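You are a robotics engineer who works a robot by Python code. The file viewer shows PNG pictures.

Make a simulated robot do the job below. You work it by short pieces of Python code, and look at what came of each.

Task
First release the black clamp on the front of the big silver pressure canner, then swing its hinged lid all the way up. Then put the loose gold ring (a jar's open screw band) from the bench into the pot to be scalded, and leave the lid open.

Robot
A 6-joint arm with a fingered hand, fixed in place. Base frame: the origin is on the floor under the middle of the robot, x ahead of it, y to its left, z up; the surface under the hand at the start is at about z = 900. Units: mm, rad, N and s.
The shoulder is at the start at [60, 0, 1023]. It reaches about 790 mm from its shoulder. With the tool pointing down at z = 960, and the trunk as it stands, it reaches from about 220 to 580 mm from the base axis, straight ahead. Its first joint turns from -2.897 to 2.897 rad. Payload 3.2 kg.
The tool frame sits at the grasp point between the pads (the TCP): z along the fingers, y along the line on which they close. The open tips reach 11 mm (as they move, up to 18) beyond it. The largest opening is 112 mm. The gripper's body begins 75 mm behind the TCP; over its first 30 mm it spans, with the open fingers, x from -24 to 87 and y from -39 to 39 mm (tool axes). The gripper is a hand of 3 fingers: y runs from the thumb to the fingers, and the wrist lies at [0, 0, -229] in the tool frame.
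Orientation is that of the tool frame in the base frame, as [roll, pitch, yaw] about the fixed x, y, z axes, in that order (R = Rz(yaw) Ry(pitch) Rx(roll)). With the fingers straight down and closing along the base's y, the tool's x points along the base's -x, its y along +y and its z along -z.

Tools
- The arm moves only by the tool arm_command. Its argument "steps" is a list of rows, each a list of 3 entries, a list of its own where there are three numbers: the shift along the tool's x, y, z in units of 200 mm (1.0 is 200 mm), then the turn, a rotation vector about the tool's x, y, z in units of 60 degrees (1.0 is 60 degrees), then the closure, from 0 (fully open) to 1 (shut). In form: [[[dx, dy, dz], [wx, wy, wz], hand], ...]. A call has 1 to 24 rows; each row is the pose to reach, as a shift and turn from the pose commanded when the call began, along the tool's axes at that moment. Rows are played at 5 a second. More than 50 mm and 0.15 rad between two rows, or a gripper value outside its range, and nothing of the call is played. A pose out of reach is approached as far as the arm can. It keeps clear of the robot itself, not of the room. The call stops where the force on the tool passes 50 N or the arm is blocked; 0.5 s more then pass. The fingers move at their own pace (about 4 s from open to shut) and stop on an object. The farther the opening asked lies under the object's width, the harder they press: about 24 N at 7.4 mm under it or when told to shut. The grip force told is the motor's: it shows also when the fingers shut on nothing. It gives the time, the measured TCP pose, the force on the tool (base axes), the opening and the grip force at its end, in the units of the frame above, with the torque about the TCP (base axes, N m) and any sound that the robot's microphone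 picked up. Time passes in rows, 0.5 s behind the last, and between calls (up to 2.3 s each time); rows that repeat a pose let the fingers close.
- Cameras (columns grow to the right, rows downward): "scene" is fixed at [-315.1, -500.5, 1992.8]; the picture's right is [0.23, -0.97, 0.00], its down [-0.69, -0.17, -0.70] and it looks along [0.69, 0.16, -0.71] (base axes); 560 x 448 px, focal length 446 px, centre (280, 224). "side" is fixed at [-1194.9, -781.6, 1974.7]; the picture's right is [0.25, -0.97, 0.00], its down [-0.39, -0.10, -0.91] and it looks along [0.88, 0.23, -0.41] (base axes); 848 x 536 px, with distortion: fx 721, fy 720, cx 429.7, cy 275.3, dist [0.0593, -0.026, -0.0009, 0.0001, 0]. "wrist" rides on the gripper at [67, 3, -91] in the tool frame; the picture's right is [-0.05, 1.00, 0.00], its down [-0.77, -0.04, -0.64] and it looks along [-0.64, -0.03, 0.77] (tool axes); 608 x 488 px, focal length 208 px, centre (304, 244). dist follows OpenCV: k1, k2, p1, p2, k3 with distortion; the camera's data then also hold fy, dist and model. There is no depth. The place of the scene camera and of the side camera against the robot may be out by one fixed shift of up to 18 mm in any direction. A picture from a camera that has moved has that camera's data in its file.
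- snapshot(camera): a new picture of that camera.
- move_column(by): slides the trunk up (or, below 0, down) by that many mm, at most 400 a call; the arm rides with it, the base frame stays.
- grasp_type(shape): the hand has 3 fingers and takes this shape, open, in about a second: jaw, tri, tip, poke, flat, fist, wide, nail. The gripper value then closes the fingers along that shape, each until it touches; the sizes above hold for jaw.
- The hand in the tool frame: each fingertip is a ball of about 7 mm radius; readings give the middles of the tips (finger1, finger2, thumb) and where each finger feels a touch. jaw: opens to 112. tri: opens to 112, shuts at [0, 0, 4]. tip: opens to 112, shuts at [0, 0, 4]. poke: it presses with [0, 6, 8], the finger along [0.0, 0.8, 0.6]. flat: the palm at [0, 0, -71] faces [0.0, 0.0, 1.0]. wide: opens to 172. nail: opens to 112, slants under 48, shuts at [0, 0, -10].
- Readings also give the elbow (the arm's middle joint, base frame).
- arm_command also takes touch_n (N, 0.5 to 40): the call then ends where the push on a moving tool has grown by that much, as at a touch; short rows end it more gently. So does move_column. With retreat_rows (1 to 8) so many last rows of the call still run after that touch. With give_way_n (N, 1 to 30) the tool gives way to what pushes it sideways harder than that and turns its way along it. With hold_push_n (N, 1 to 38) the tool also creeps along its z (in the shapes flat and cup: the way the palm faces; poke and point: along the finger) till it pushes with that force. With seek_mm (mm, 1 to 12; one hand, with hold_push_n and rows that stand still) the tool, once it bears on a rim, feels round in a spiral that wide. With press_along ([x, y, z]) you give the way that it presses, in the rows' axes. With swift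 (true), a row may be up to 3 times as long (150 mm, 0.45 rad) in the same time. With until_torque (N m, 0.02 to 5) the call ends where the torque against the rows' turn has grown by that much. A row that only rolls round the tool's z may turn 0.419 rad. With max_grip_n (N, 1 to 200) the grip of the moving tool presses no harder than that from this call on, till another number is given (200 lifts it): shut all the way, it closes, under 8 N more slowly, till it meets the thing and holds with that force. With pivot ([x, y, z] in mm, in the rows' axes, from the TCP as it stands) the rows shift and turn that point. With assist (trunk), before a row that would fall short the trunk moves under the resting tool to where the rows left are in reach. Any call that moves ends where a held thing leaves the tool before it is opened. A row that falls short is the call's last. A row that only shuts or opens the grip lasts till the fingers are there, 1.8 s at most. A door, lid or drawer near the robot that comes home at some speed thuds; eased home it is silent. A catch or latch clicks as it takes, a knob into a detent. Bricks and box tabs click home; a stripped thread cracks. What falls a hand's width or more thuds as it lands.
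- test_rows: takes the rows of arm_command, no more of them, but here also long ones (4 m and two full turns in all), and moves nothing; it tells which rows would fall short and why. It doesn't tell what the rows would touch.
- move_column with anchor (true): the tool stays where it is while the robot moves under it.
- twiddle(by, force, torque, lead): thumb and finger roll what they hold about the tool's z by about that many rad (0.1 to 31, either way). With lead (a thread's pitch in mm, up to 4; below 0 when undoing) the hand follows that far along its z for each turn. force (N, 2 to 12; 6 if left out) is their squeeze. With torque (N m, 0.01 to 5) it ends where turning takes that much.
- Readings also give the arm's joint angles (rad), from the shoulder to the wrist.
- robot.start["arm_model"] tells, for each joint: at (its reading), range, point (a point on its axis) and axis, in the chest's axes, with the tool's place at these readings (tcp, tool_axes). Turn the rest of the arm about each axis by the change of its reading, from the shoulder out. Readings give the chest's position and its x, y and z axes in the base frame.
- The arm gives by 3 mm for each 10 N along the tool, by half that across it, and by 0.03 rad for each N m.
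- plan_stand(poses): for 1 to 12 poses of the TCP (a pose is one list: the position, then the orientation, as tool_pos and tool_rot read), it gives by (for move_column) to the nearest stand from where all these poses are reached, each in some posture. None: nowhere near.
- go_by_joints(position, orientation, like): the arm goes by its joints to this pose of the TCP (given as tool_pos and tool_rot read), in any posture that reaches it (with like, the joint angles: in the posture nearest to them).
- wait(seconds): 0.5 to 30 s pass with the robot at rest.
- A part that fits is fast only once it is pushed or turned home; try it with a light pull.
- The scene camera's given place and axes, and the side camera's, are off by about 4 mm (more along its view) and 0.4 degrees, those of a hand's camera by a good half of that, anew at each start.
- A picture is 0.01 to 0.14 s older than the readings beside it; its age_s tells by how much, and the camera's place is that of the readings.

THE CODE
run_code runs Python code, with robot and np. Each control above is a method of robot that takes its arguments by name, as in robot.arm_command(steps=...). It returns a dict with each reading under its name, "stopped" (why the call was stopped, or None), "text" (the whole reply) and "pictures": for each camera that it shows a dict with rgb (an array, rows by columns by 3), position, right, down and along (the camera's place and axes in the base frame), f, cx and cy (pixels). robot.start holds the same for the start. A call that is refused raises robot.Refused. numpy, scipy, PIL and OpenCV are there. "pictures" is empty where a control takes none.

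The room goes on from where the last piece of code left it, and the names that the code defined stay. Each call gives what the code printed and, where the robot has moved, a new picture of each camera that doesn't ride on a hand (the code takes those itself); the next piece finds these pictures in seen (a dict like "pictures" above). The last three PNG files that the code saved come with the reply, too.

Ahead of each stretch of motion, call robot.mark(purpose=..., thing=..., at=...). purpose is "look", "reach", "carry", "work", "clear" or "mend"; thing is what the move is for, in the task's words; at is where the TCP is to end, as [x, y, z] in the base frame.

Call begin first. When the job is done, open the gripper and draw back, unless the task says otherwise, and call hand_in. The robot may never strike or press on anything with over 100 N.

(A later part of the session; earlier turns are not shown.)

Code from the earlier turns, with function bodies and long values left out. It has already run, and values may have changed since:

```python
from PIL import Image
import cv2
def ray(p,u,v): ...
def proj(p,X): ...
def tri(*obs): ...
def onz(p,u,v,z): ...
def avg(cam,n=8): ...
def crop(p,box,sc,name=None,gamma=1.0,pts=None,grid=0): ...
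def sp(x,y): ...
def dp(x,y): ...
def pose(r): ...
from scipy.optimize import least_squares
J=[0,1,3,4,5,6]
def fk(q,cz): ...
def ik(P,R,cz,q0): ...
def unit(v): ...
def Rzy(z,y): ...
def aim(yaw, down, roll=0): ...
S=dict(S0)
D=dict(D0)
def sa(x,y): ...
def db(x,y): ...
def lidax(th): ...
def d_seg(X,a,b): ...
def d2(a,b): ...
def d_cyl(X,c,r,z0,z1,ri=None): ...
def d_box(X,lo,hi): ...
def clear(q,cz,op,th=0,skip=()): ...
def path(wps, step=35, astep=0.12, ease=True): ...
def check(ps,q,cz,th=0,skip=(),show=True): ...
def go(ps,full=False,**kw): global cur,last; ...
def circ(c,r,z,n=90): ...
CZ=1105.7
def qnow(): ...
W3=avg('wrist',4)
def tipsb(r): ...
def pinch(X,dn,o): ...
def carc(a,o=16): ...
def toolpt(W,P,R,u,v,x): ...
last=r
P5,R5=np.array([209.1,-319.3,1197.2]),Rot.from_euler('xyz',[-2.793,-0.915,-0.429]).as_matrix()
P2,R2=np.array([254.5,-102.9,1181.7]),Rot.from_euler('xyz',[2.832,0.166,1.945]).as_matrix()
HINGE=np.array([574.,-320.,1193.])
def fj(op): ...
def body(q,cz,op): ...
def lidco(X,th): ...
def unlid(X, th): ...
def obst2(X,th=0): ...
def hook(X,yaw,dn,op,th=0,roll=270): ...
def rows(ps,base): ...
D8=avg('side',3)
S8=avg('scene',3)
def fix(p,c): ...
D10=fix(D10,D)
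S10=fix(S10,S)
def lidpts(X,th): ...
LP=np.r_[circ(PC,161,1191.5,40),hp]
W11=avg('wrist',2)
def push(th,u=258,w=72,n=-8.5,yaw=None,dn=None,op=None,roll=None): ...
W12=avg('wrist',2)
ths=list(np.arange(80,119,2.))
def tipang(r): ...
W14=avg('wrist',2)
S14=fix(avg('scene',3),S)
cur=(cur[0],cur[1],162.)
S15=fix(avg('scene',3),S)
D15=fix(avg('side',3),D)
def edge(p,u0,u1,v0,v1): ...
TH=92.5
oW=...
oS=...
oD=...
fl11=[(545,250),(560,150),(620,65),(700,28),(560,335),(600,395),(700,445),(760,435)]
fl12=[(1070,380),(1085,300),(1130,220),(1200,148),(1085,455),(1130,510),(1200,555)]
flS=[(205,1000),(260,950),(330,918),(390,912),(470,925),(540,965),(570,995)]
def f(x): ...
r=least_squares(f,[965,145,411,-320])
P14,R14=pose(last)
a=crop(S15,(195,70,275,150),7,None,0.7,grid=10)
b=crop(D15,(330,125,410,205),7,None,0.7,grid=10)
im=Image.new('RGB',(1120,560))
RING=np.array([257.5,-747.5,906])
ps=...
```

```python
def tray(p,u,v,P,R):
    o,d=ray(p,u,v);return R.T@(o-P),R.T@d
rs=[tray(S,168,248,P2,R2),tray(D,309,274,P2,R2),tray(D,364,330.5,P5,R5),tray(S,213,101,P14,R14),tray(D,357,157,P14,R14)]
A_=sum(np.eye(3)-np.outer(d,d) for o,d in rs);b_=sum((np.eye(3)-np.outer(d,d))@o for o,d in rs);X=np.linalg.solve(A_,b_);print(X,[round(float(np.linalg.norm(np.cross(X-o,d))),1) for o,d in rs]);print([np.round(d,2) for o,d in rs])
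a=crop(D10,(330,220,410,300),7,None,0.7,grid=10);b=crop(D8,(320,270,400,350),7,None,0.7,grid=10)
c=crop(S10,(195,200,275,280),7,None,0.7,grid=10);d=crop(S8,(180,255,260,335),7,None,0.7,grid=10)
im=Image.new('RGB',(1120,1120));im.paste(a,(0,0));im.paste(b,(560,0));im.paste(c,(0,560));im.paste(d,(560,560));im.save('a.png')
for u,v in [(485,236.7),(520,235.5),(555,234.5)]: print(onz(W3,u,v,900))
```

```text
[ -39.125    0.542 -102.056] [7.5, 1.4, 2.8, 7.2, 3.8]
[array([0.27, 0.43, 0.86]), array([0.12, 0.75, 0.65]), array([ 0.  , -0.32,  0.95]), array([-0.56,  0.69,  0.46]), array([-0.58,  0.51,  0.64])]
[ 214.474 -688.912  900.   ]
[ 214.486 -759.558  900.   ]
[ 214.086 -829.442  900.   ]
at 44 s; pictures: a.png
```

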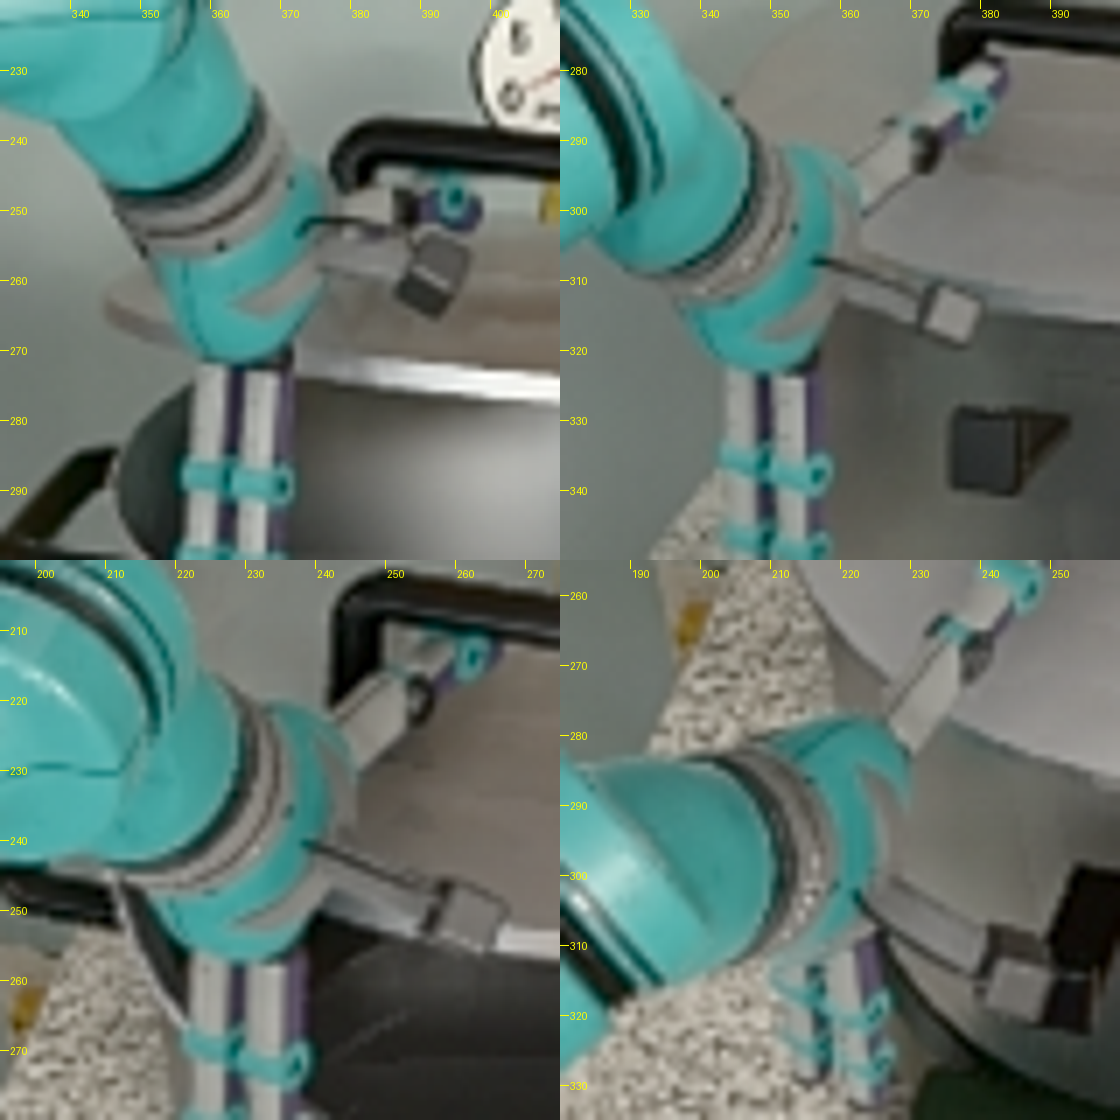

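```python
for n,a,b in [('cone tip',(466,337),(592,372)),('glass base',(474,374),(611,432)),('bowl',(552,312),(669,334))]:
    print(n,*tri((S,*a),(D,*b)))
RING=np.array([256.,-748.,909.]);PR=np.array([-5.,0,4.])
def rg(X,yaw=-71,dn=21.5,op=100):
    R=aim(yaw,dn,173.4);return (np.array(X,float)-R@PR,R,op)
cur=(cur[0]+[2.5,0,0],cur[1],162.)
G=path([cur,(np.array([500,-232,1535]),aim(-18,-16,266),155),(np.array([350,-400,1480]),aim(-42,10,228),125),(np.array([200,-600,1330]),aim(-62,28,190),100),rg((160,-725,1135),-69,28)],step=42,astep=0.135)
print(len(G));qG=check(G,qnow(),CZ,TH)
for dz in (35,70,105,140): print(dz,clear(qG,CZ-dz,100,TH))
G2=(G[-1][0]-[0,0,140],G[-1][1],100)
GR=RING-4*np.array([np.cos(np.radians(-71)),np.sin(np.radians(-71)),0])
H=path([G2,rg((225,-735,975),-70,24),rg(GR+[-2,3,36],-71,22)],step=25)
qH=check(H+[rg(GR)],qG,CZ-140,TH)
print(robot.test_rows(steps=rows(G,cur))['text'])
```

```text
cone tip [ 314.169 -798.403 1070.95 ] [0.3, 0.3]
glass base [ 314.376 -859.597  913.484] [3.0, 3.0]
bowl [ 356.912 -955.94  1169.265] [4.2, 4.2]
23
0 [ 549. -236. 1537.] [0.56 0.15 1.3  2.19 0.41 0.78] err 0.0 [(9, 'lid', 'fing'), (45, 'handle', 'fing'), (104, 'gauge', 'fing')]
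1 [ 517. -233. 1536.] [0.59 0.04 1.41 2.07 0.39 0.89] err 0.0 [(45, 'lid', 'fing'), (80, 'handle', 'fing'), (129, 'gauge', 'fing')]
2 [ 485. -234. 1534.] [ 0.64 -0.06  1.47  1.76  0.35  1.16] err 0.0 [(83, 'lid', 'fing'), (114, 'handle', 'fing'), (156, 'gauge', 'fing')]
3 [ 459. -246. 1529.] [ 0.7  -0.11  1.47  1.33  0.37  1.48] err 0.0 [(116, 'lid', 'fing'), (144, 'handle', 'fing'), (180, 'gauge', 'fing')]
4 [ 437. -267. 1523.] [ 0.79 -0.12  1.44  1.03  0.45  1.65] err 0.0 [(146, 'lid', 'fing'), (173, 'handle', 'fing'), (203, 'gauge', 'fing')]
5 [ 416. -295. 1515.] [ 0.88 -0.11  1.39  0.84  0.55  1.7 ] err 0.0 [(173, 'lid', 'thumb'), (204, 'handle', 'fing'), (207, 'bench', 'upper')]
6 [ 397. -326. 1506.] [ 0.96 -0.07  1.33  0.71  0.63  1.68] err 0.0 [(174, 'lid', 'thumb'), (207, 'bench', 'upper'), (228, 'handle', 'thumb')]
7 [ 378. -359. 1496.] [ 1.03 -0.03  1.27  0.61  0.69  1.64] err 0.0 [(180, 'lid', 'thumb'), (207, 'bench', 'upper'), (231, 'handle', 'thumb')]
8 [ 359. -389. 1485.] [1.09 0.01 1.22 0.51 0.73 1.6 ] err 0.0 [(189, 'lid', 'thumb'), (207, 'bench', 'upper'), (227, 'pot', 'fing')]
9 [ 337. -416. 1473.] [1.16 0.06 1.17 0.46 0.79 1.52] err 0.0 [(203, 'lid', 'thumb'), (207, 'bench', 'upper'), (220, 'pot', 'fing')]
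10 [ 313. -444. 1457.] [1.24 0.11 1.11 0.44 0.88 1.4 ] err 0.0 [(207, 'bench', 'upper'), (214, 'pot', 'fing'), (221, 'lid', 'thumb')]
11 [ 289. -473. 1438.] [1.31 0.18 1.06 0.42 0.94 1.28] err 0.0 [(207, 'bench', 'upper'), (213, 'pot', 'fing'), (233, 'clamp', 'upper')]
12 [ 264. -502. 1417.] [1.37 0.25 1.01 0.39 0.97 1.18] err 0.0 [(207, 'bench', 'upper'), (217, 'pot', 'fing'), (220, 'clamp', 'upper')]
13 [ 242. -532. 1394.] [1.42 0.32 0.96 0.35 0.98 1.09] err 0.0 [(207, 'bench', 'upper'), (207, 'clamp', 'upper'), (212, 'pot', 'upper')]
14 [ 222. -560. 1369.] [1.45 0.4  0.91 0.31 0.98 1.03] err 0.0 [(191, 'clamp', 'upper'), (203, 'pot', 'upper'), (207, 'bench', 'upper')]
15 [ 206. -587. 1344.] [1.46 0.48 0.86 0.26 0.95 0.98] err 0.0 [(174, 'clamp', 'upper'), (193, 'pot', 'upper'), (207, 'bench', 'upper')]
16 [ 195. -612. 1317.] [1.47 0.55 0.82 0.25 0.91 0.94] err 0.0 [(157, 'clamp', 'upper'), (184, 'pot', 'upper'), (207, 'bench', 'upper')]
17 [ 185. -636. 1288.] [1.49 0.63 0.81 0.29 0.85 0.87] err 0.0 [(140, 'clamp', 'upper'), (175, 'pot', 'upper'), (201, 'hR', 'thumb')]
18 [ 176. -659. 1255.] [1.51 0.71 0.79 0.33 0.78 0.8 ] err 0.0 [(123, 'clamp', 'upper'), (165, 'pot', 'upper'), (198, 'hR', 'thumb')]
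19 [ 168. -681. 1221.] [1.51 0.8  0.75 0.37 0.72 0.73] err 0.0 [(102, 'clamp', 'upper'), (154, 'pot', 'upper'), (197, 'jars', 'thumb')]
20 [ 163. -702. 1184.] [1.52 0.9  0.69 0.41 0.66 0.68] err 0.0 [(80, 'clamp', 'upper'), (141, 'pot', 'upper'), (169, 'jars', 'thumb')]
21 [ 161. -717. 1155.] [1.52 0.99 0.62 0.41 0.63 0.65] err 0.0 [(63, 'clamp', 'upper'), (130, 'pot', 'upper'), (150, 'jars', 'thumb')]
22 [ 160. -724. 1141.] [1.52 1.04 0.58 0.41 0.62 0.65] err 0.0 [(56, 'clamp', 'upper'), (126, 'pot', 'upper'), (142, 'jars', 'thumb')]
35 [(50, 'clamp', 'fore'), (121, 'jars', 'thumb'), (122, 'pot', 'upper')]
70 [(49, 'clamp', 'fore'), (107, 'jars', 'thumb'), (124, 'pot', 'upper')]
105 [(50, 'clamp', 'fore'), (102, 'jars', 'thumb'), (122, 'bench', 'thumb')]
140 [(59, 'clamp', 'fore'), (87, 'bench', 'thumb'), (102, 'jars', 'thumb')]
0 [ 168. -725. 1001.] [1.5  1.05 0.57 0.4  0.6  0.67] err 0.0 [(54, 'clamp', 'fore'), (86, 'bench', 'thumb'), (95, 'jars', 'thumb')]
1 [ 185. -727.  998.] [1.47 1.06 0.57 0.39 0.55 0.72] err 0.0 [(46, 'clamp', 'fore'), (82, 'jars', 'thumb'), (83, 'bench', 'thumb')]
2 [ 205. -730.  991.] [1.44 1.08 0.57 0.38 0.49 0.77] err 0.0 [(39, 'clamp', 'fore'), (66, 'jars', 'thumb'), (77, 'bench', 'thumb')]
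3 [ 223. -733.  982.] [1.4  1.11 0.55 0.36 0.43 0.83] err 0.0 [(37, 'clamp', 'fore'), (53, 'jars', 'thumb'), (68, 'bench', 'thumb')]
4 [ 238. -736.  970.] [1.37 1.15 0.53 0.33 0.37 0.9 ] err 0.0 [(40, 'clamp', 'fore'), (42, 'jars', 'thumb'), (56, 'bench', 'thumb')]
5 [ 248. -738.  958.] [1.35 1.19 0.52 0.32 0.32 0.94] err 0.0 [(36, 'jars', 'thumb'), (43, 'bench', 'thumb'), (47, 'clamp', 'fore')]
6 [ 253. -739.  951.] [1.34 1.21 0.51 0.31 0.3  0.97] err 0.0 [(33, 'jars', 'thumb'), (37, 'bench', 'thumb'), (52, 'clamp', 'fore')]
7 [ 255. -742.  915.] [1.34 1.26 0.53 0.51 0.21 0.81] err 0.0 [(1, 'bench', 'box'), (34, 'jars', 'thumb'), (42, 'panel', 'fore')]
every row is in reach
fingertips at the last pose, as now bent (base frame): [[91.0, -755.0, 1150.0], [88.0, -748.0, 1131.0], [250.0, -677.0, 1129.0]]
at 44 s; pictures: scene, side
```

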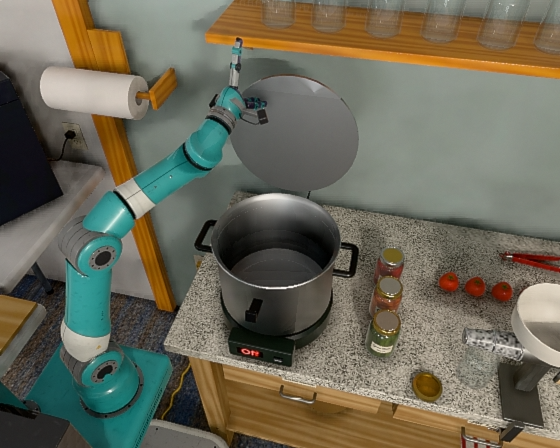

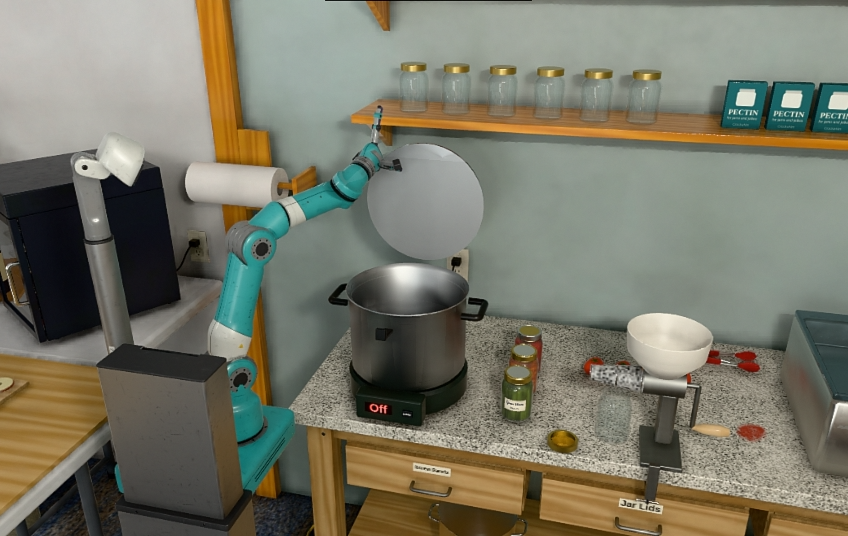

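```python
robot.mark(purpose='reach',thing='gold ring',at=rg(GR)[0].tolist())
r=go(G)
assert not r['stopped']
W16=avg('wrist',3)
r=robot.move_column(by=-140);print(r['text']);last=r
CZ=r['chest position'][2];cur=(*pose(r),100.)
W17=avg('wrist',3);D17=fix(avg('side',3),D);S17=fix(avg('scene',3),S)
RP=np.r_[circ(RING[:2],35.5,900,13),circ(RING[:2],35.5,915,13)]
crop(W16,(0,0,608,488),2,'a.png',0.8,RP,grid=50)
crop(W17,(0,0,608,488),2,'b.png',0.8,np.r_[RP,tipsb(r)],grid=50)
crop(D17,(420,340,620,480),6,'c.png',0.8,np.r_[RP,tipsb(r)],grid=20)
```

```text
t: 49.5
tool_pos: [174.2, -724.9, 1128.9]
tool_rot: [2.989, -1.085, -1.014]
wrist_force: [0.9, 0.0, -0.3]
ft_torque: [0.01, 0.02, 0.02]
gripper_width: 98.9
gripper_force: 0.1
shape: wide
fingertips: [[9.5, 55.8, 4.0], [-10.4, 56.2, 5.0], [-0.3, -58.0, 3.6]]
joint angles: [1.499, 1.063, 0.0, 0.583, 0.457, 0.581, 0.649]
elbow: [80.7, -273.1, 1220.0]
joints allow a turn about the tool's z of: [2.269, -3.665]
trunk travel left (down, up): [-589.0, 1.0]
chest position: [0.9, -0.3, 1105.7]
chest axes: [[1.0, 0.0, 0.0], [0.0, 1.0, 0.0], [0.0, 0.0, 1.0]]
stopped: None | off [ 14.1  -1.2 -12.4]
t: 51.8
tool_pos: [174.3, -724.4, 989.0]
tool_rot: [2.991, -1.085, -1.015]
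wrist_force: [0.6, -0.2, -0.4]
ft_torque: [0.02, -0.01, 0.0]
gripper_width: 98.9
gripper_force: 0.2
shape: wide
fingertips: [[9.5, 55.8, 4.0], [-10.4, 56.2, 5.0], [-0.3, -58.0, 3.6]]
joint angles: [1.499, 1.061, 0.0, 0.588, 0.461, 0.578, 0.648]
elbow: [78.0, -274.1, 1081.3]
trunk travel left (down, up): [-449.0, 141.0]
chest position: [-1.0, -0.7, 967.7]
chest axes: [[1.0, 0.0, 0.0001], [0.0, 1.0, 0.0001], [-0.0001, -0.0001, 1.0]]
at 52 s; pictures: scene, side, a.png, b.png, c.png
```

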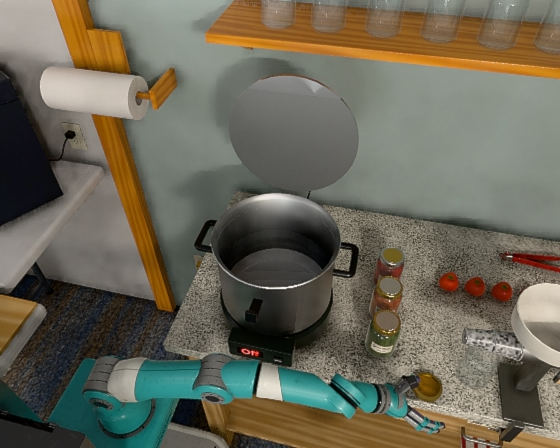

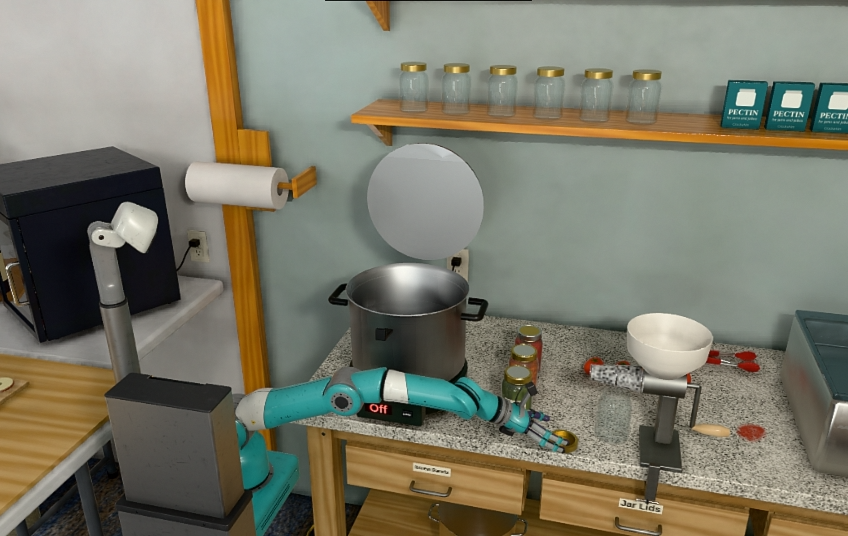

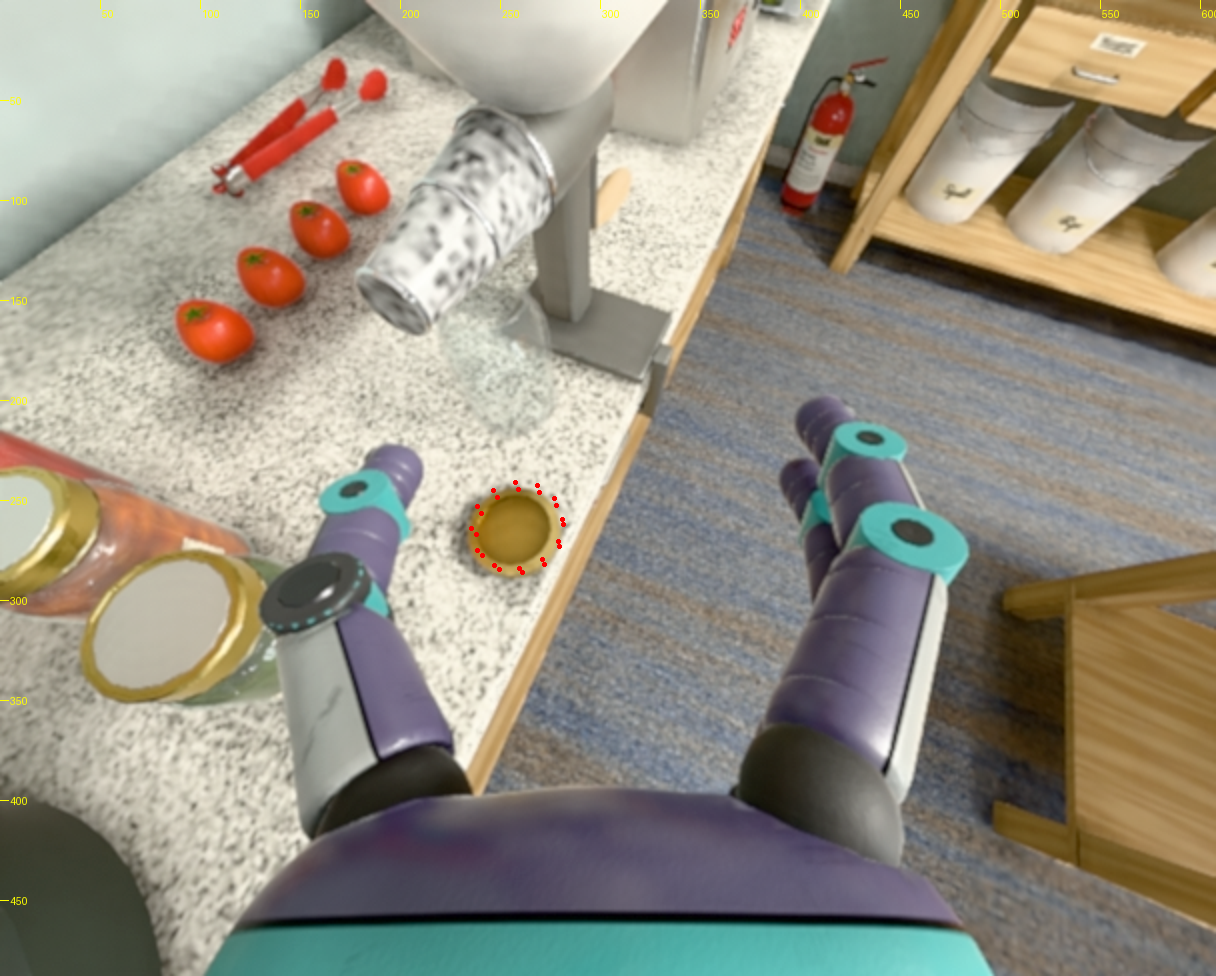

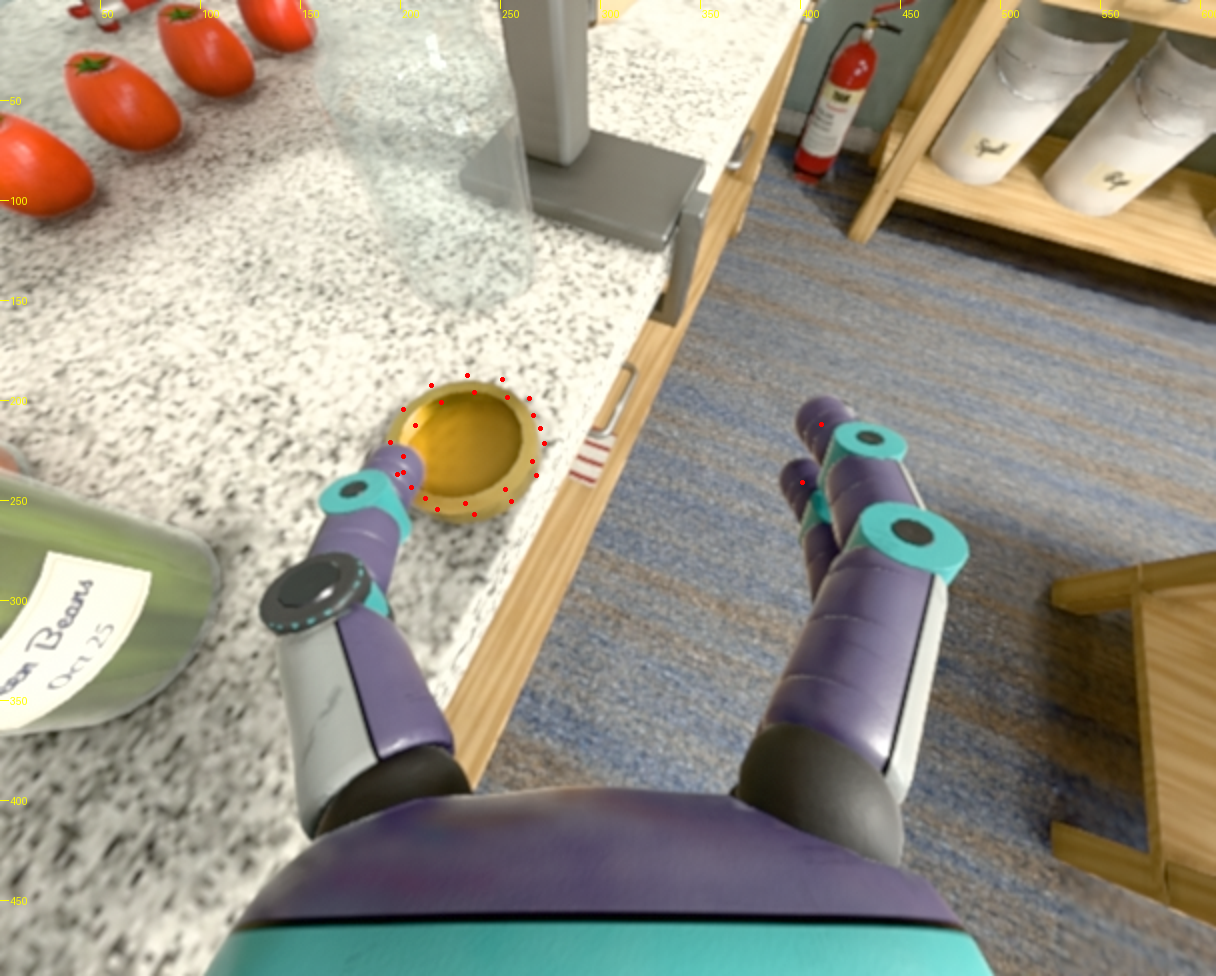

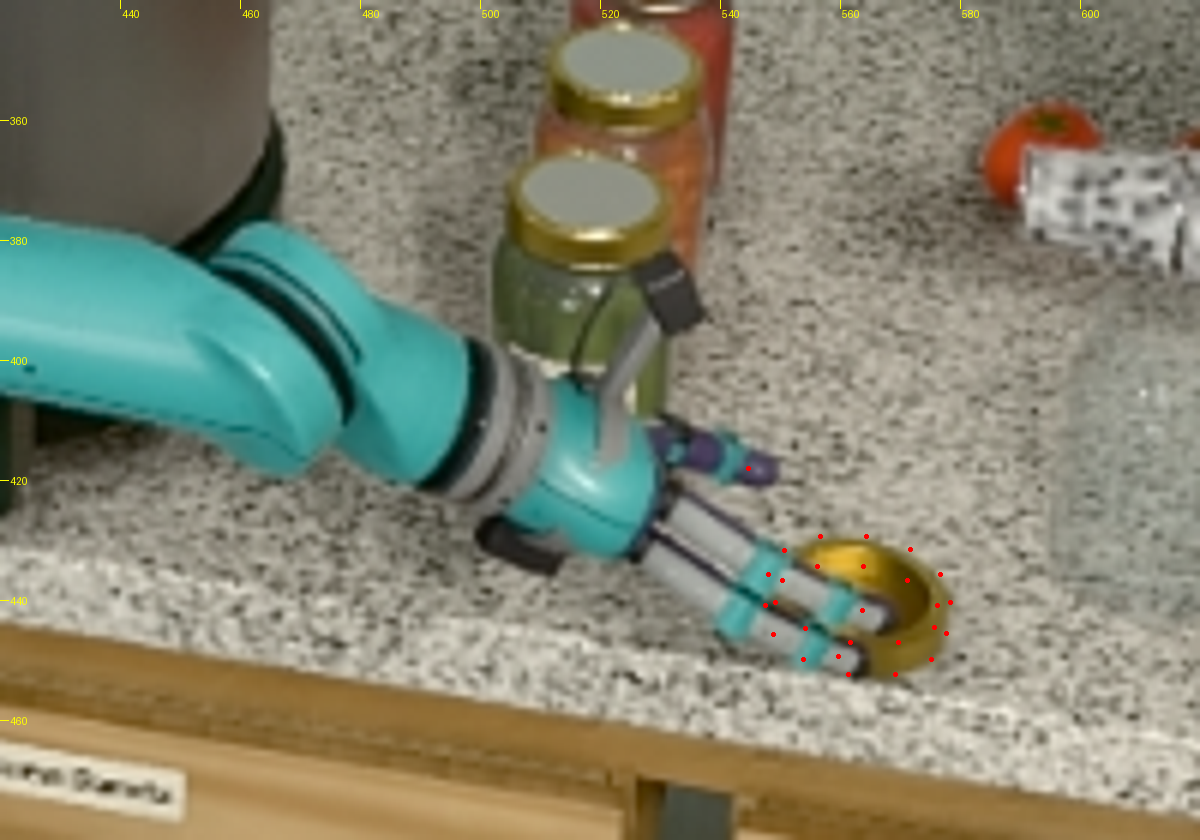

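```python
def goldfit(W,c,rad):
    hsv=cv2.cvtColor(cv2.resize(W['rgb'],None,fx=4,fy=4,interpolation=cv2.INTER_CUBIC),cv2.COLOR_RGB2HSV)
    m=((hsv[...,1]>85)&(hsv[...,0]>17)&(hsv[...,0]<32)).astype(np.uint8)
    yy,xx=np.mgrid[:m.shape[0],:m.shape[1]];m[np.hypot(xx/4-c[0],yy/4-c[1])>rad]=0
    m=cv2.morphologyEx(m,cv2.MORPH_OPEN,np.ones((7,7),np.uint8))
    cs,_=cv2.findContours(m,cv2.RETR_EXTERNAL,cv2.CHAIN_APPROX_NONE);k=max(cs,key=cv2.contourArea)[:,0]
    return (k[::max(1,len(k)//24)]+0.5)/4
o16=goldfit(W16,(258,266),27);o17=goldfit(W17,(232,226),43);o17=o17[~((o17[:,0]<216)&(o17[:,1]>215))]
def ringfit(views,x0=[256,-746,36,900,915]):
    def f(x):
        C=np.r_[circ(x[:2],x[2],x[3]),circ(x[:2],x[2],x[4])];o=[]
        for p,L in views:
            L=np.array(L);H=cv2.convexHull(((proj(p,C)-L[0])*10).astype(np.float32))
            o+=[cv2.pointPolygonTest(H,tuple(((a-L[0])*10).tolist()),True)/10 for a in L]
        return o
    r=least_squares(f,x0,diff_step=1e-4,loss='soft_l1',f_scale=0.5);print(r.x,np.std(r.fun));return r.x
x=ringfit([(W3,oW),(W16,o16),(W17,o17)]);ringfit([(W16,o16),(W17,o17)])
RING=np.array([x[0],x[1],909.]);assert np.linalg.norm(RING[:2]-[256,-746])<6
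GR=RING-2*np.array([np.cos(np.radians(-71)),np.sin(np.radians(-71)),0])
H=path([cur,rg((225,-735,966),-70,24,98),rg(GR+[-1,2,28],-71,22,96)],step=25)
qH=check(H+[rg(GR)],qnow(),CZ,TH)
t=robot.test_rows(steps=rows(H+[rg(GR)],cur))['text'];print(t);assert t.startswith('every')
r=go(H);print(tipsb(r))
W18=avg('wrist',3);D18=fix(avg('side',3),D)
RP=np.r_[circ(RING[:2],x[2],x[3],13),circ(RING[:2],x[2],x[4],13)]
crop(W18,(0,0,608,488),2,'b.png',0.8,np.r_[RP,tipsb(r)],grid=50)
crop(D18,(420,340,620,480),6,'c.png',0.8,np.r_[RP,tipsb(r)],grid=20)
```

```text
[ 254.334 -742.113   35.074  906.732  919.299] 0.7849320850343661
[ 256.875 -743.688   35.535  898.214  914.489] 0.541112095611457
0 [ 183. -726.  988.] [1.48 1.06 0.61 0.47 0.54 0.66] err 0.0 [(50, 'clamp', 'fore'), (75, 'bench', 'thumb'), (83, 'jars', 'thumb')]
1 [ 199. -729.  984.] [1.45 1.08 0.6  0.45 0.48 0.71] err 0.0 [(43, 'clamp', 'fore'), (70, 'bench', 'thumb'), (71, 'jars', 'thumb')]
2 [ 219. -732.  975.] [1.41 1.11 0.59 0.43 0.4  0.77] err 0.0 [(39, 'clamp', 'fore'), (56, 'jars', 'thumb'), (61, 'bench', 'thumb')]
3 [ 237. -735.  963.] [1.38 1.14 0.59 0.42 0.33 0.83] err 0.0 [(39, 'clamp', 'fore'), (43, 'jars', 'thumb'), (49, 'bench', 'thumb')]
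4 [ 248. -736.  950.] [1.35 1.17 0.6  0.43 0.26 0.86] err 0.0 [(34, 'jars', 'thumb'), (36, 'bench', 'thumb'), (44, 'clamp', 'fore')]
5 [ 253. -736.  943.] [1.34 1.18 0.6  0.45 0.23 0.86] err 0.0 [(29, 'bench', 'thumb'), (31, 'jars', 'thumb'), (47, 'clamp', 'fore')]
6 [ 254. -738.  915.] [1.34 1.22 0.62 0.72 0.16 0.62] err 0.0 [(1, 'bench', 'box'), (32, 'jars', 'thumb'), (45, 'panel', 'fore')]
every row is in reach
fingertips at the last pose, as now bent (base frame): [[205.0, -766.0, 928.0], [201.0, -760.0, 909.0], [308.0, -721.0, 907.0]]
t: 53.4
tool_pos: [253.5, -737.6, 942.0]
tool_rot: [2.857, -1.171, -0.931]
wrist_force: [0.3, -0.6, 0.1]
ft_torque: [-0.01, 0.0, 0.05]
gripper_width: 96.4
gripper_force: 0.0
shape: wide
fingertips: [[10.9, 54.4, 4.5], [-9.7, 53.5, 5.2], [0.0, -56.7, 2.7]]
joint angles: [1.344, 1.194, 0.0, 0.567, 0.407, 0.251, 0.89]
elbow: [124.7, -278.3, 1046.2]
joints allow a turn about the tool's z of: [2.094, -3.84]
trunk travel left (down, up): [-449.0, 141.0]
chest position: [-1.0, -0.6, 967.7]
chest axes: [[1.0, 0.0, 0.0001], [0.0, 1.0, 0.0], [-0.0001, 0.0, 1.0]]
stopped: None | off [ 0.9 -1.3 -1.1]
[[ 207.11  -764.835  956.304]
 [ 203.366 -758.687  936.969]
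 [ 306.728 -719.241  934.795]]
at 53 s; pictures: scene, side, b.png, c.png
```

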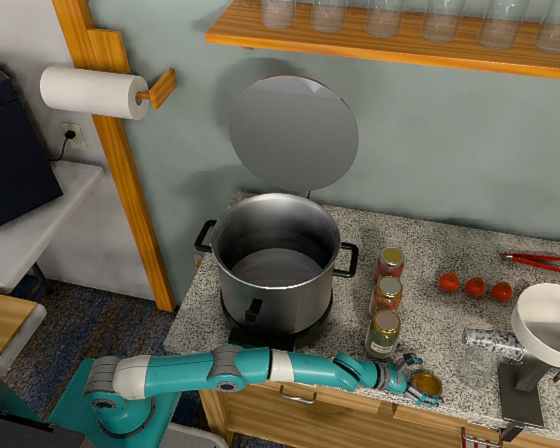

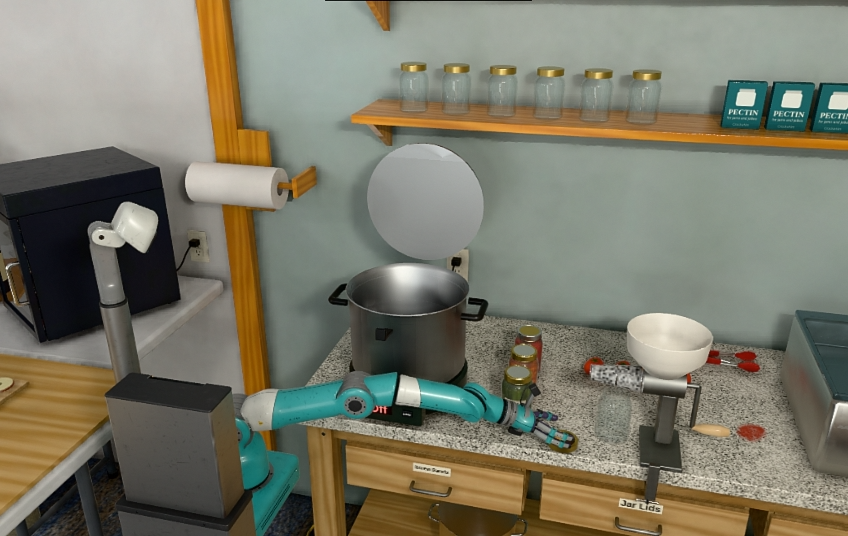

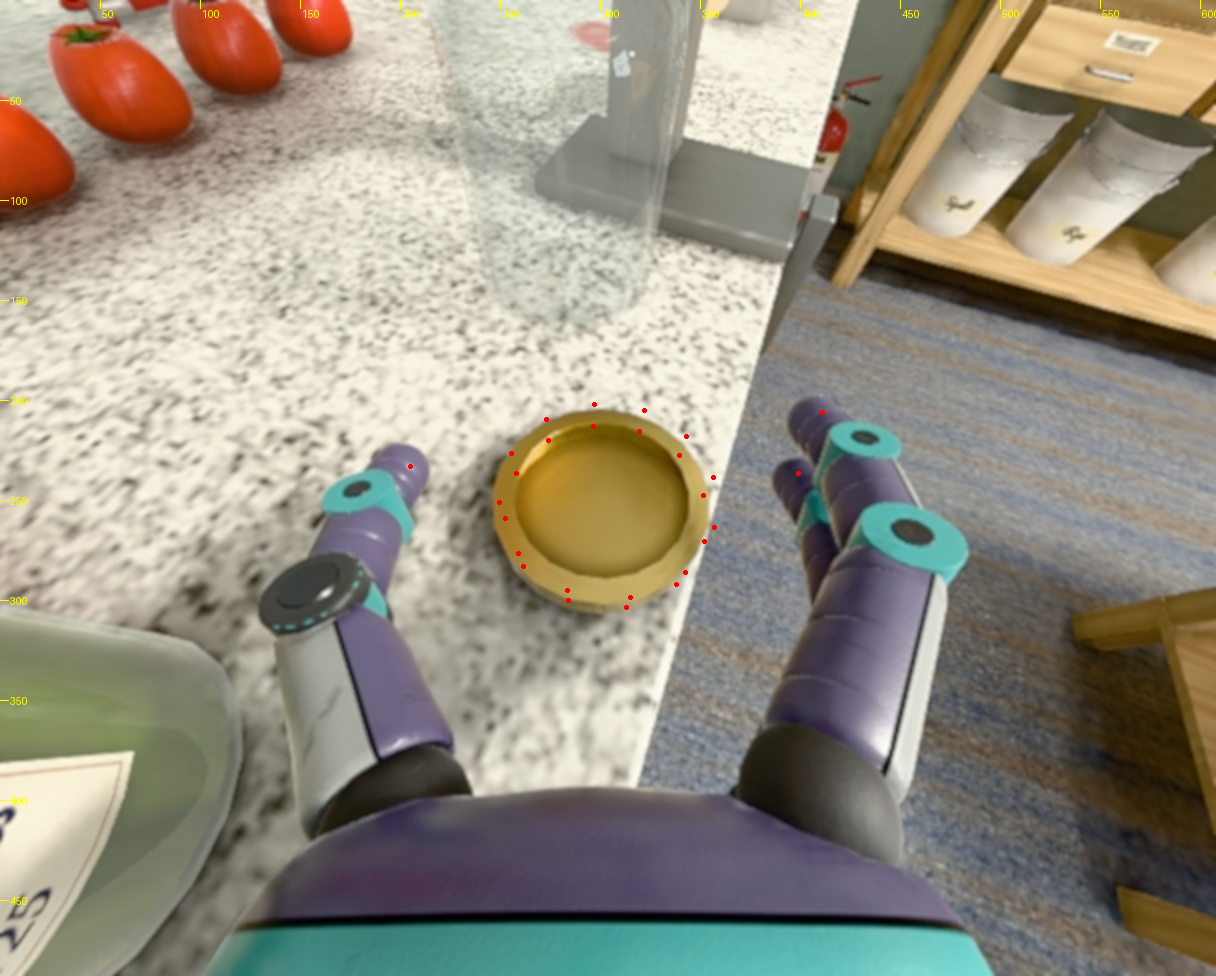

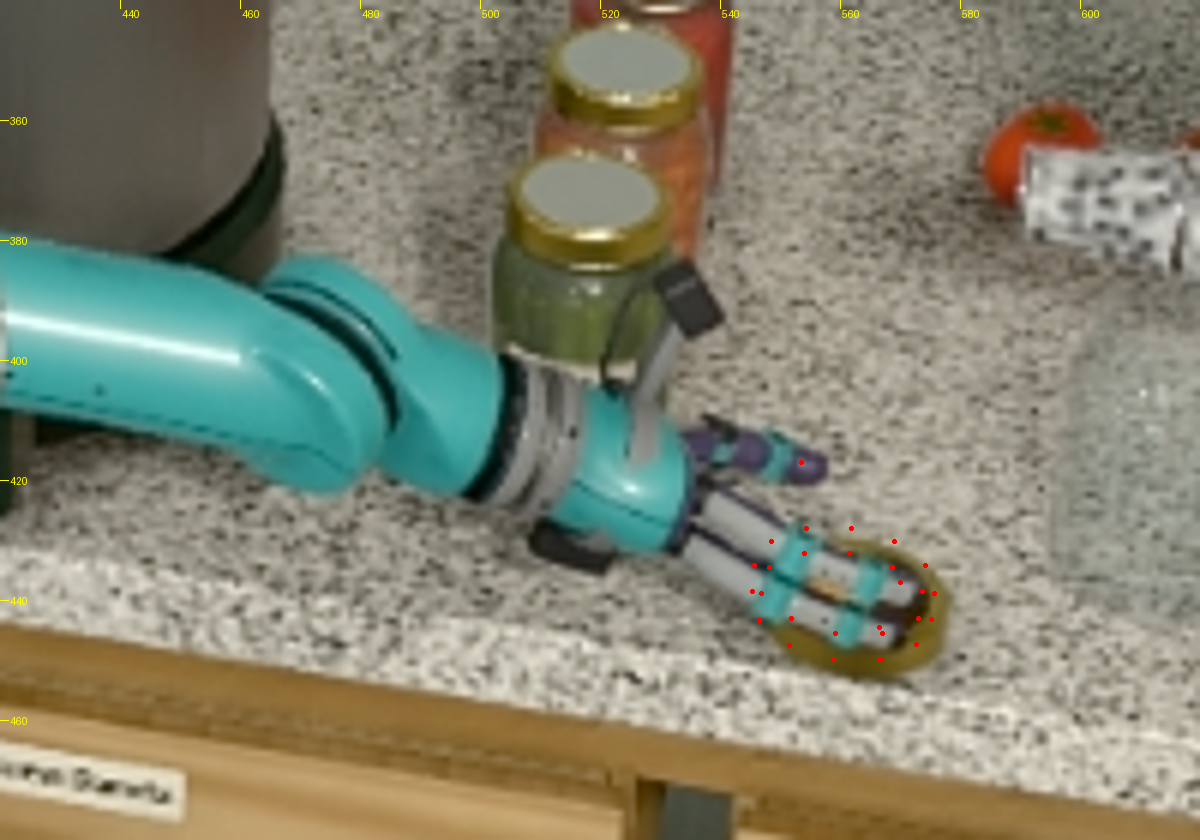

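```python
o18=goldfit(W18,(301,256),60)
x=ringfit([(W16,o16),(W17,o17),(W18,o18)])
# bench height by texture match
from scipy.ndimage import map_coordinates,gaussian_filter
gx,gy=np.meshgrid(np.arange(320,400,1.),np.arange(-820,-770,1.))
def tex(W,z):
    uv=proj(W,np.stack([gx.ravel(),gy.ravel(),np.full(gx.size,z)],1))-0.5
    t=map_coordinates(W['rgb'].mean(2),[uv[:,1],uv[:,0]],order=1).reshape(gx.shape);t=gaussian_filter(t,1)-gaussian_filter(t,6);return t.astype(np.float32)
for z in range(894,907,2):
    m=cv2.matchTemplate(tex(W17,z),tex(W18,z)[5:-5,5:-5],cv2.TM_CCOEFF_NORMED);print(z,round(float(m[5,5]),2),np.array(np.unravel_index(m.argmax(),m.shape))-5,round(float(m.max()),2))
RING=np.array([x[0],x[1],910.5]);assert np.linalg.norm(RING[:2]-[256,-744])<4
OFF=np.array([0.9,-1.3,-1.1])
GR=RING-OFF
ps=[rg(GR+[0,0,h],-71,21.7,o) for h,o in((22,94),(14,92),(7,90),(3,90),(0,90))]
t=robot.test_rows(steps=rows(ps,cur))['text'];print(t);assert t.startswith('every')
r=go(ps,touch_n=3);print(tipsb(r))
W19=avg('wrist',3);D19=fix(avg('side',3),D)
RP=np.r_[circ(RING[:2],x[2],x[3],13),circ(RING[:2],x[2],x[4],13)]
crop(W19,(150,130,470,370),3.5,'b.png',0.8,np.r_[RP,tipsb(r)],grid=50)
crop(D19,(420,340,620,480),6,'c.png',0.8,np.r_[RP,tipsb(r)],grid=20)
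```

```text
[ 257.698 -743.141   36.96   901.109  911.745] 0.8444379973112239
894 0.85 [-1  1] 0.99
896 0.85 [-1  1] 0.98
898 0.78 [-2  0] 0.98
900 0.66 [-2  0] 0.99
902 0.49 [-2 -1] 0.95
904 0.3 [-3 -1] 0.98
906 0.14 [-3 -1] 0.96
every row is in reach
fingertips at the last pose, as now bent (base frame): [[210.0, -767.0, 930.0], [206.0, -761.0, 912.0], [309.0, -723.0, 909.0]]
t: 55.0
tool_pos: [257.5, -740.5, 917.3]
tool_rot: [2.861, -1.172, -0.932]
wrist_force: [-0.5, 0.3, 1.5]
ft_torque: [0.02, 0.01, -0.03]
gripper_width: 89.3
gripper_force: 0.2
shape: wide
fingertips: [[9.4, 52.0, 5.6], [-9.9, 52.1, 4.0], [0.3, -53.3, 2.7]]
joint angles: [1.339, 1.265, 0.0, 0.511, 0.429, 0.232, 0.878]
elbow: [128.5, -282.3, 1023.6]
joints allow a turn about the tool's z of: [2.094, -3.84]
trunk travel left (down, up): [-449.0, 141.0]
chest position: [-0.9, -0.7, 967.7]
chest axes: [[1.0, 0.0, 0.0], [0.0, 1.0, 0.0001], [0.0, -0.0001, 1.0]]
stopped: None | off [ 0.8 -0.6 -0.4]
[[ 213.362 -767.474  929.465]
 [ 208.312 -760.093  912.287]
 [ 307.621 -723.342  910.838]]
at 55 s; pictures: scene, side, b.png, c.png
```

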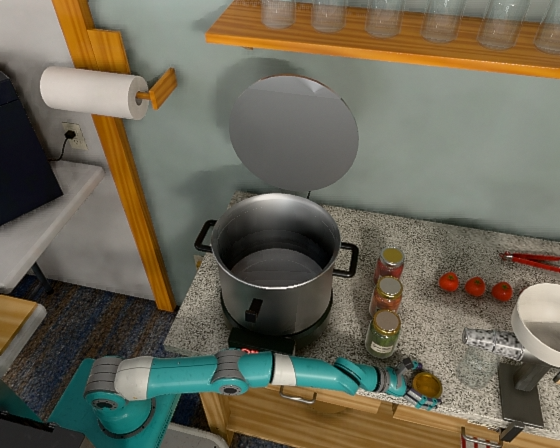

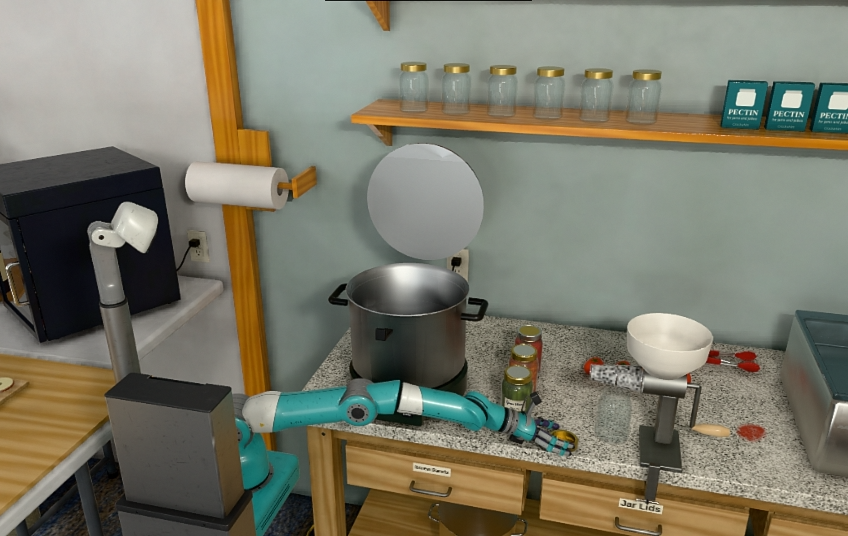

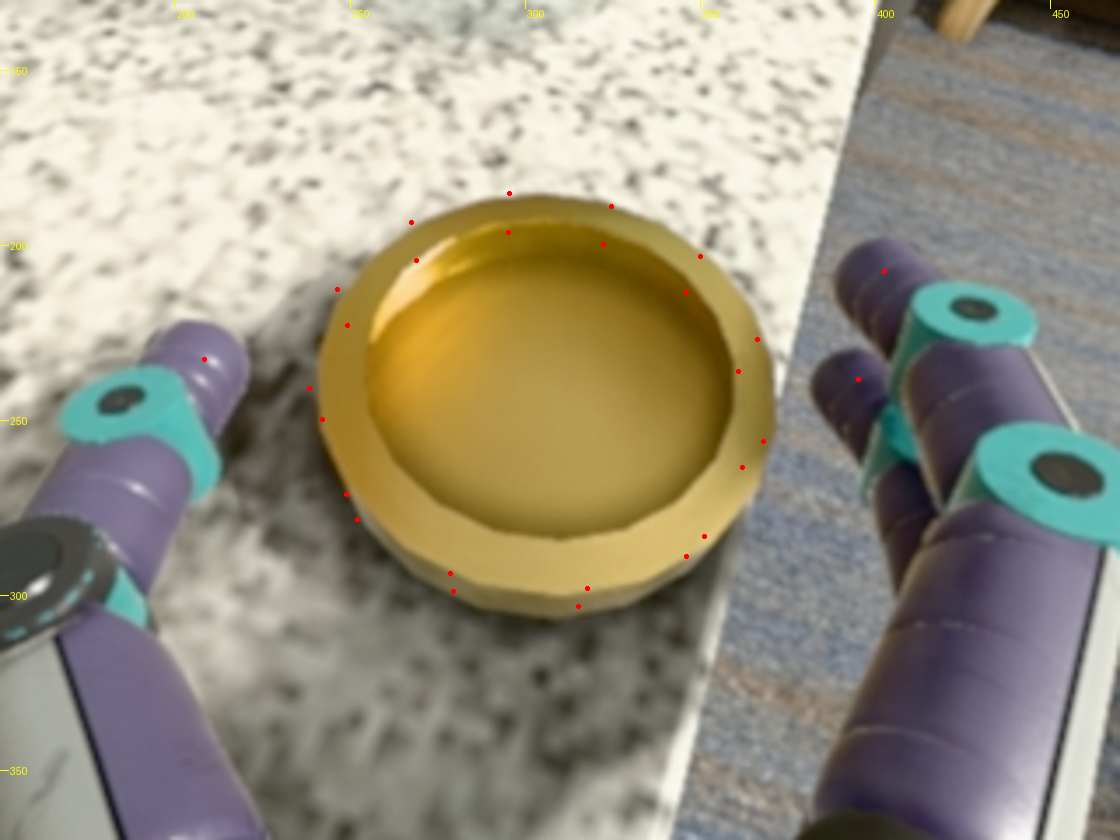

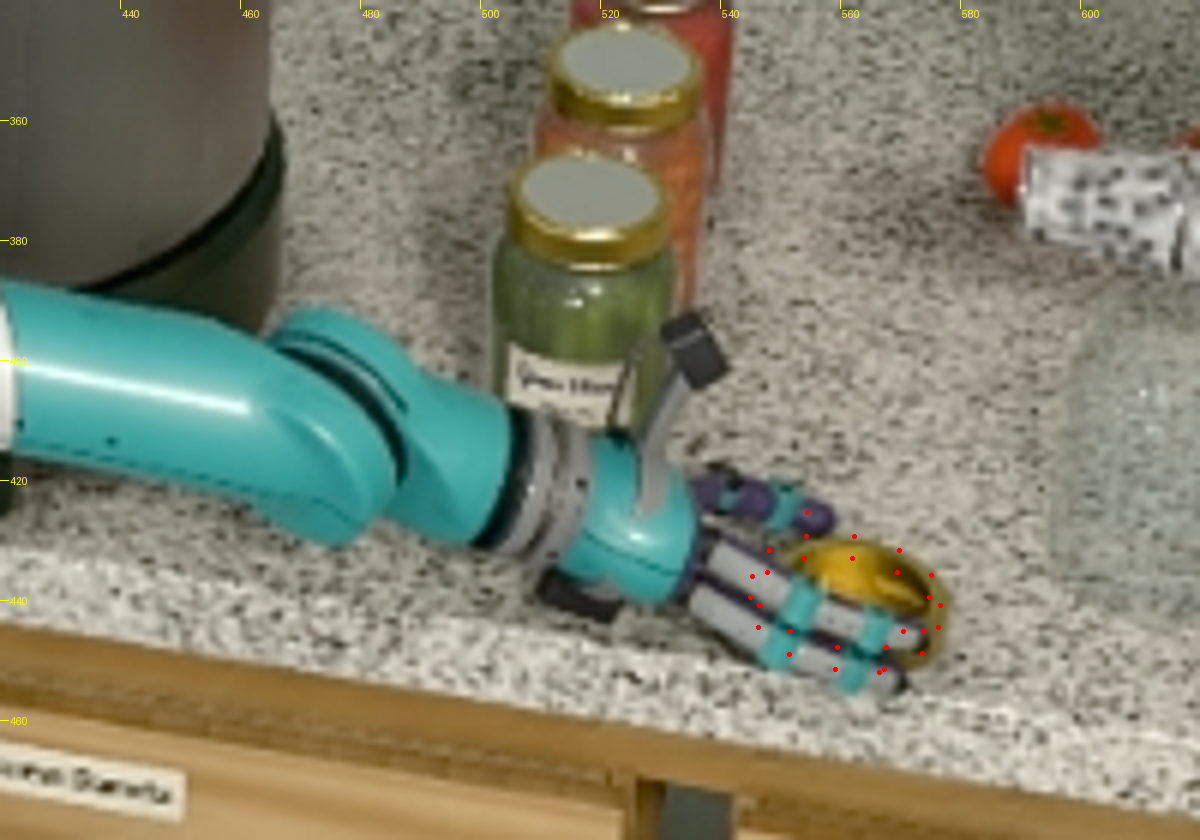

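```python
GR2=GR+[-1.2,-0.4,0]
ps=[rg(GR2+[0,0,-h],-71,21.7,90) for h in(1.5,3,4.5,6,7.5,9)]
t=robot.test_rows(steps=rows(ps,cur))['text'];print(t)
r=go(ps,touch_n=2.5);print(tipsb(r))
if r['stopped']: cur=(cur[0],ps[0][1],90)
W20=avg('wrist',3);D20=fix(avg('side',3),D)
crop(W20,(150,130,470,370),3.5,'b.png',0.8,np.r_[RP,tipsb(r)],grid=50)
crop(D20,(420,340,620,480),6,'c.png',0.8,grid=20)
```

```text
every row is in reach
fingertips at the last pose, as now bent (base frame): [[211.0, -767.0, 921.0], [206.0, -760.0, 903.0], [305.0, -724.0, 901.0]]
t: 56.4
tool_pos: [255.5, -741.1, 913.9]
tool_rot: [2.864, -1.174, -0.937]
wrist_force: [-0.6, -0.2, 1.3]
ft_torque: [-0.01, -0.05, -0.01]
gripper_width: 89.4
gripper_force: 0.1
shape: wide
fingertips: [[9.4, 52.0, 5.6], [-9.9, 52.1, 4.0], [0.3, -53.3, 2.7]]
touch: [-, -, [-5.6, -57.2, 10.8]]
joint angles: [1.342, 1.269, 0.0, 0.515, 0.461, 0.227, 0.852]
elbow: [126.9, -283.2, 1021.6]
joints allow a turn about the tool's z of: [2.094, -3.84]
trunk travel left (down, up): [-449.0, 141.0]
chest position: [-1.0, -0.6, 967.7]
chest axes: [[1.0, 0.0, 0.0001], [0.0, 1.0, 0.0], [-0.0001, 0.0, 1.0]]
stopped in row 5: the force on the tool changed by as much as was asked; the commanded pose now lies on the row's line, as far along as the tool got
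stopped: stopped in row 5: the force on the tool changed by as much as was asked; the commanded pose now lies on the row's line, as far along as the tool got | off [-0.  -0.8  5.2]
[[ 211.276 -767.964  925.995]
 [ 206.279 -760.587  908.8  ]
 [ 305.673 -724.06   907.528]]
at 56 s; pictures: scene, side, b.png, c.png
```

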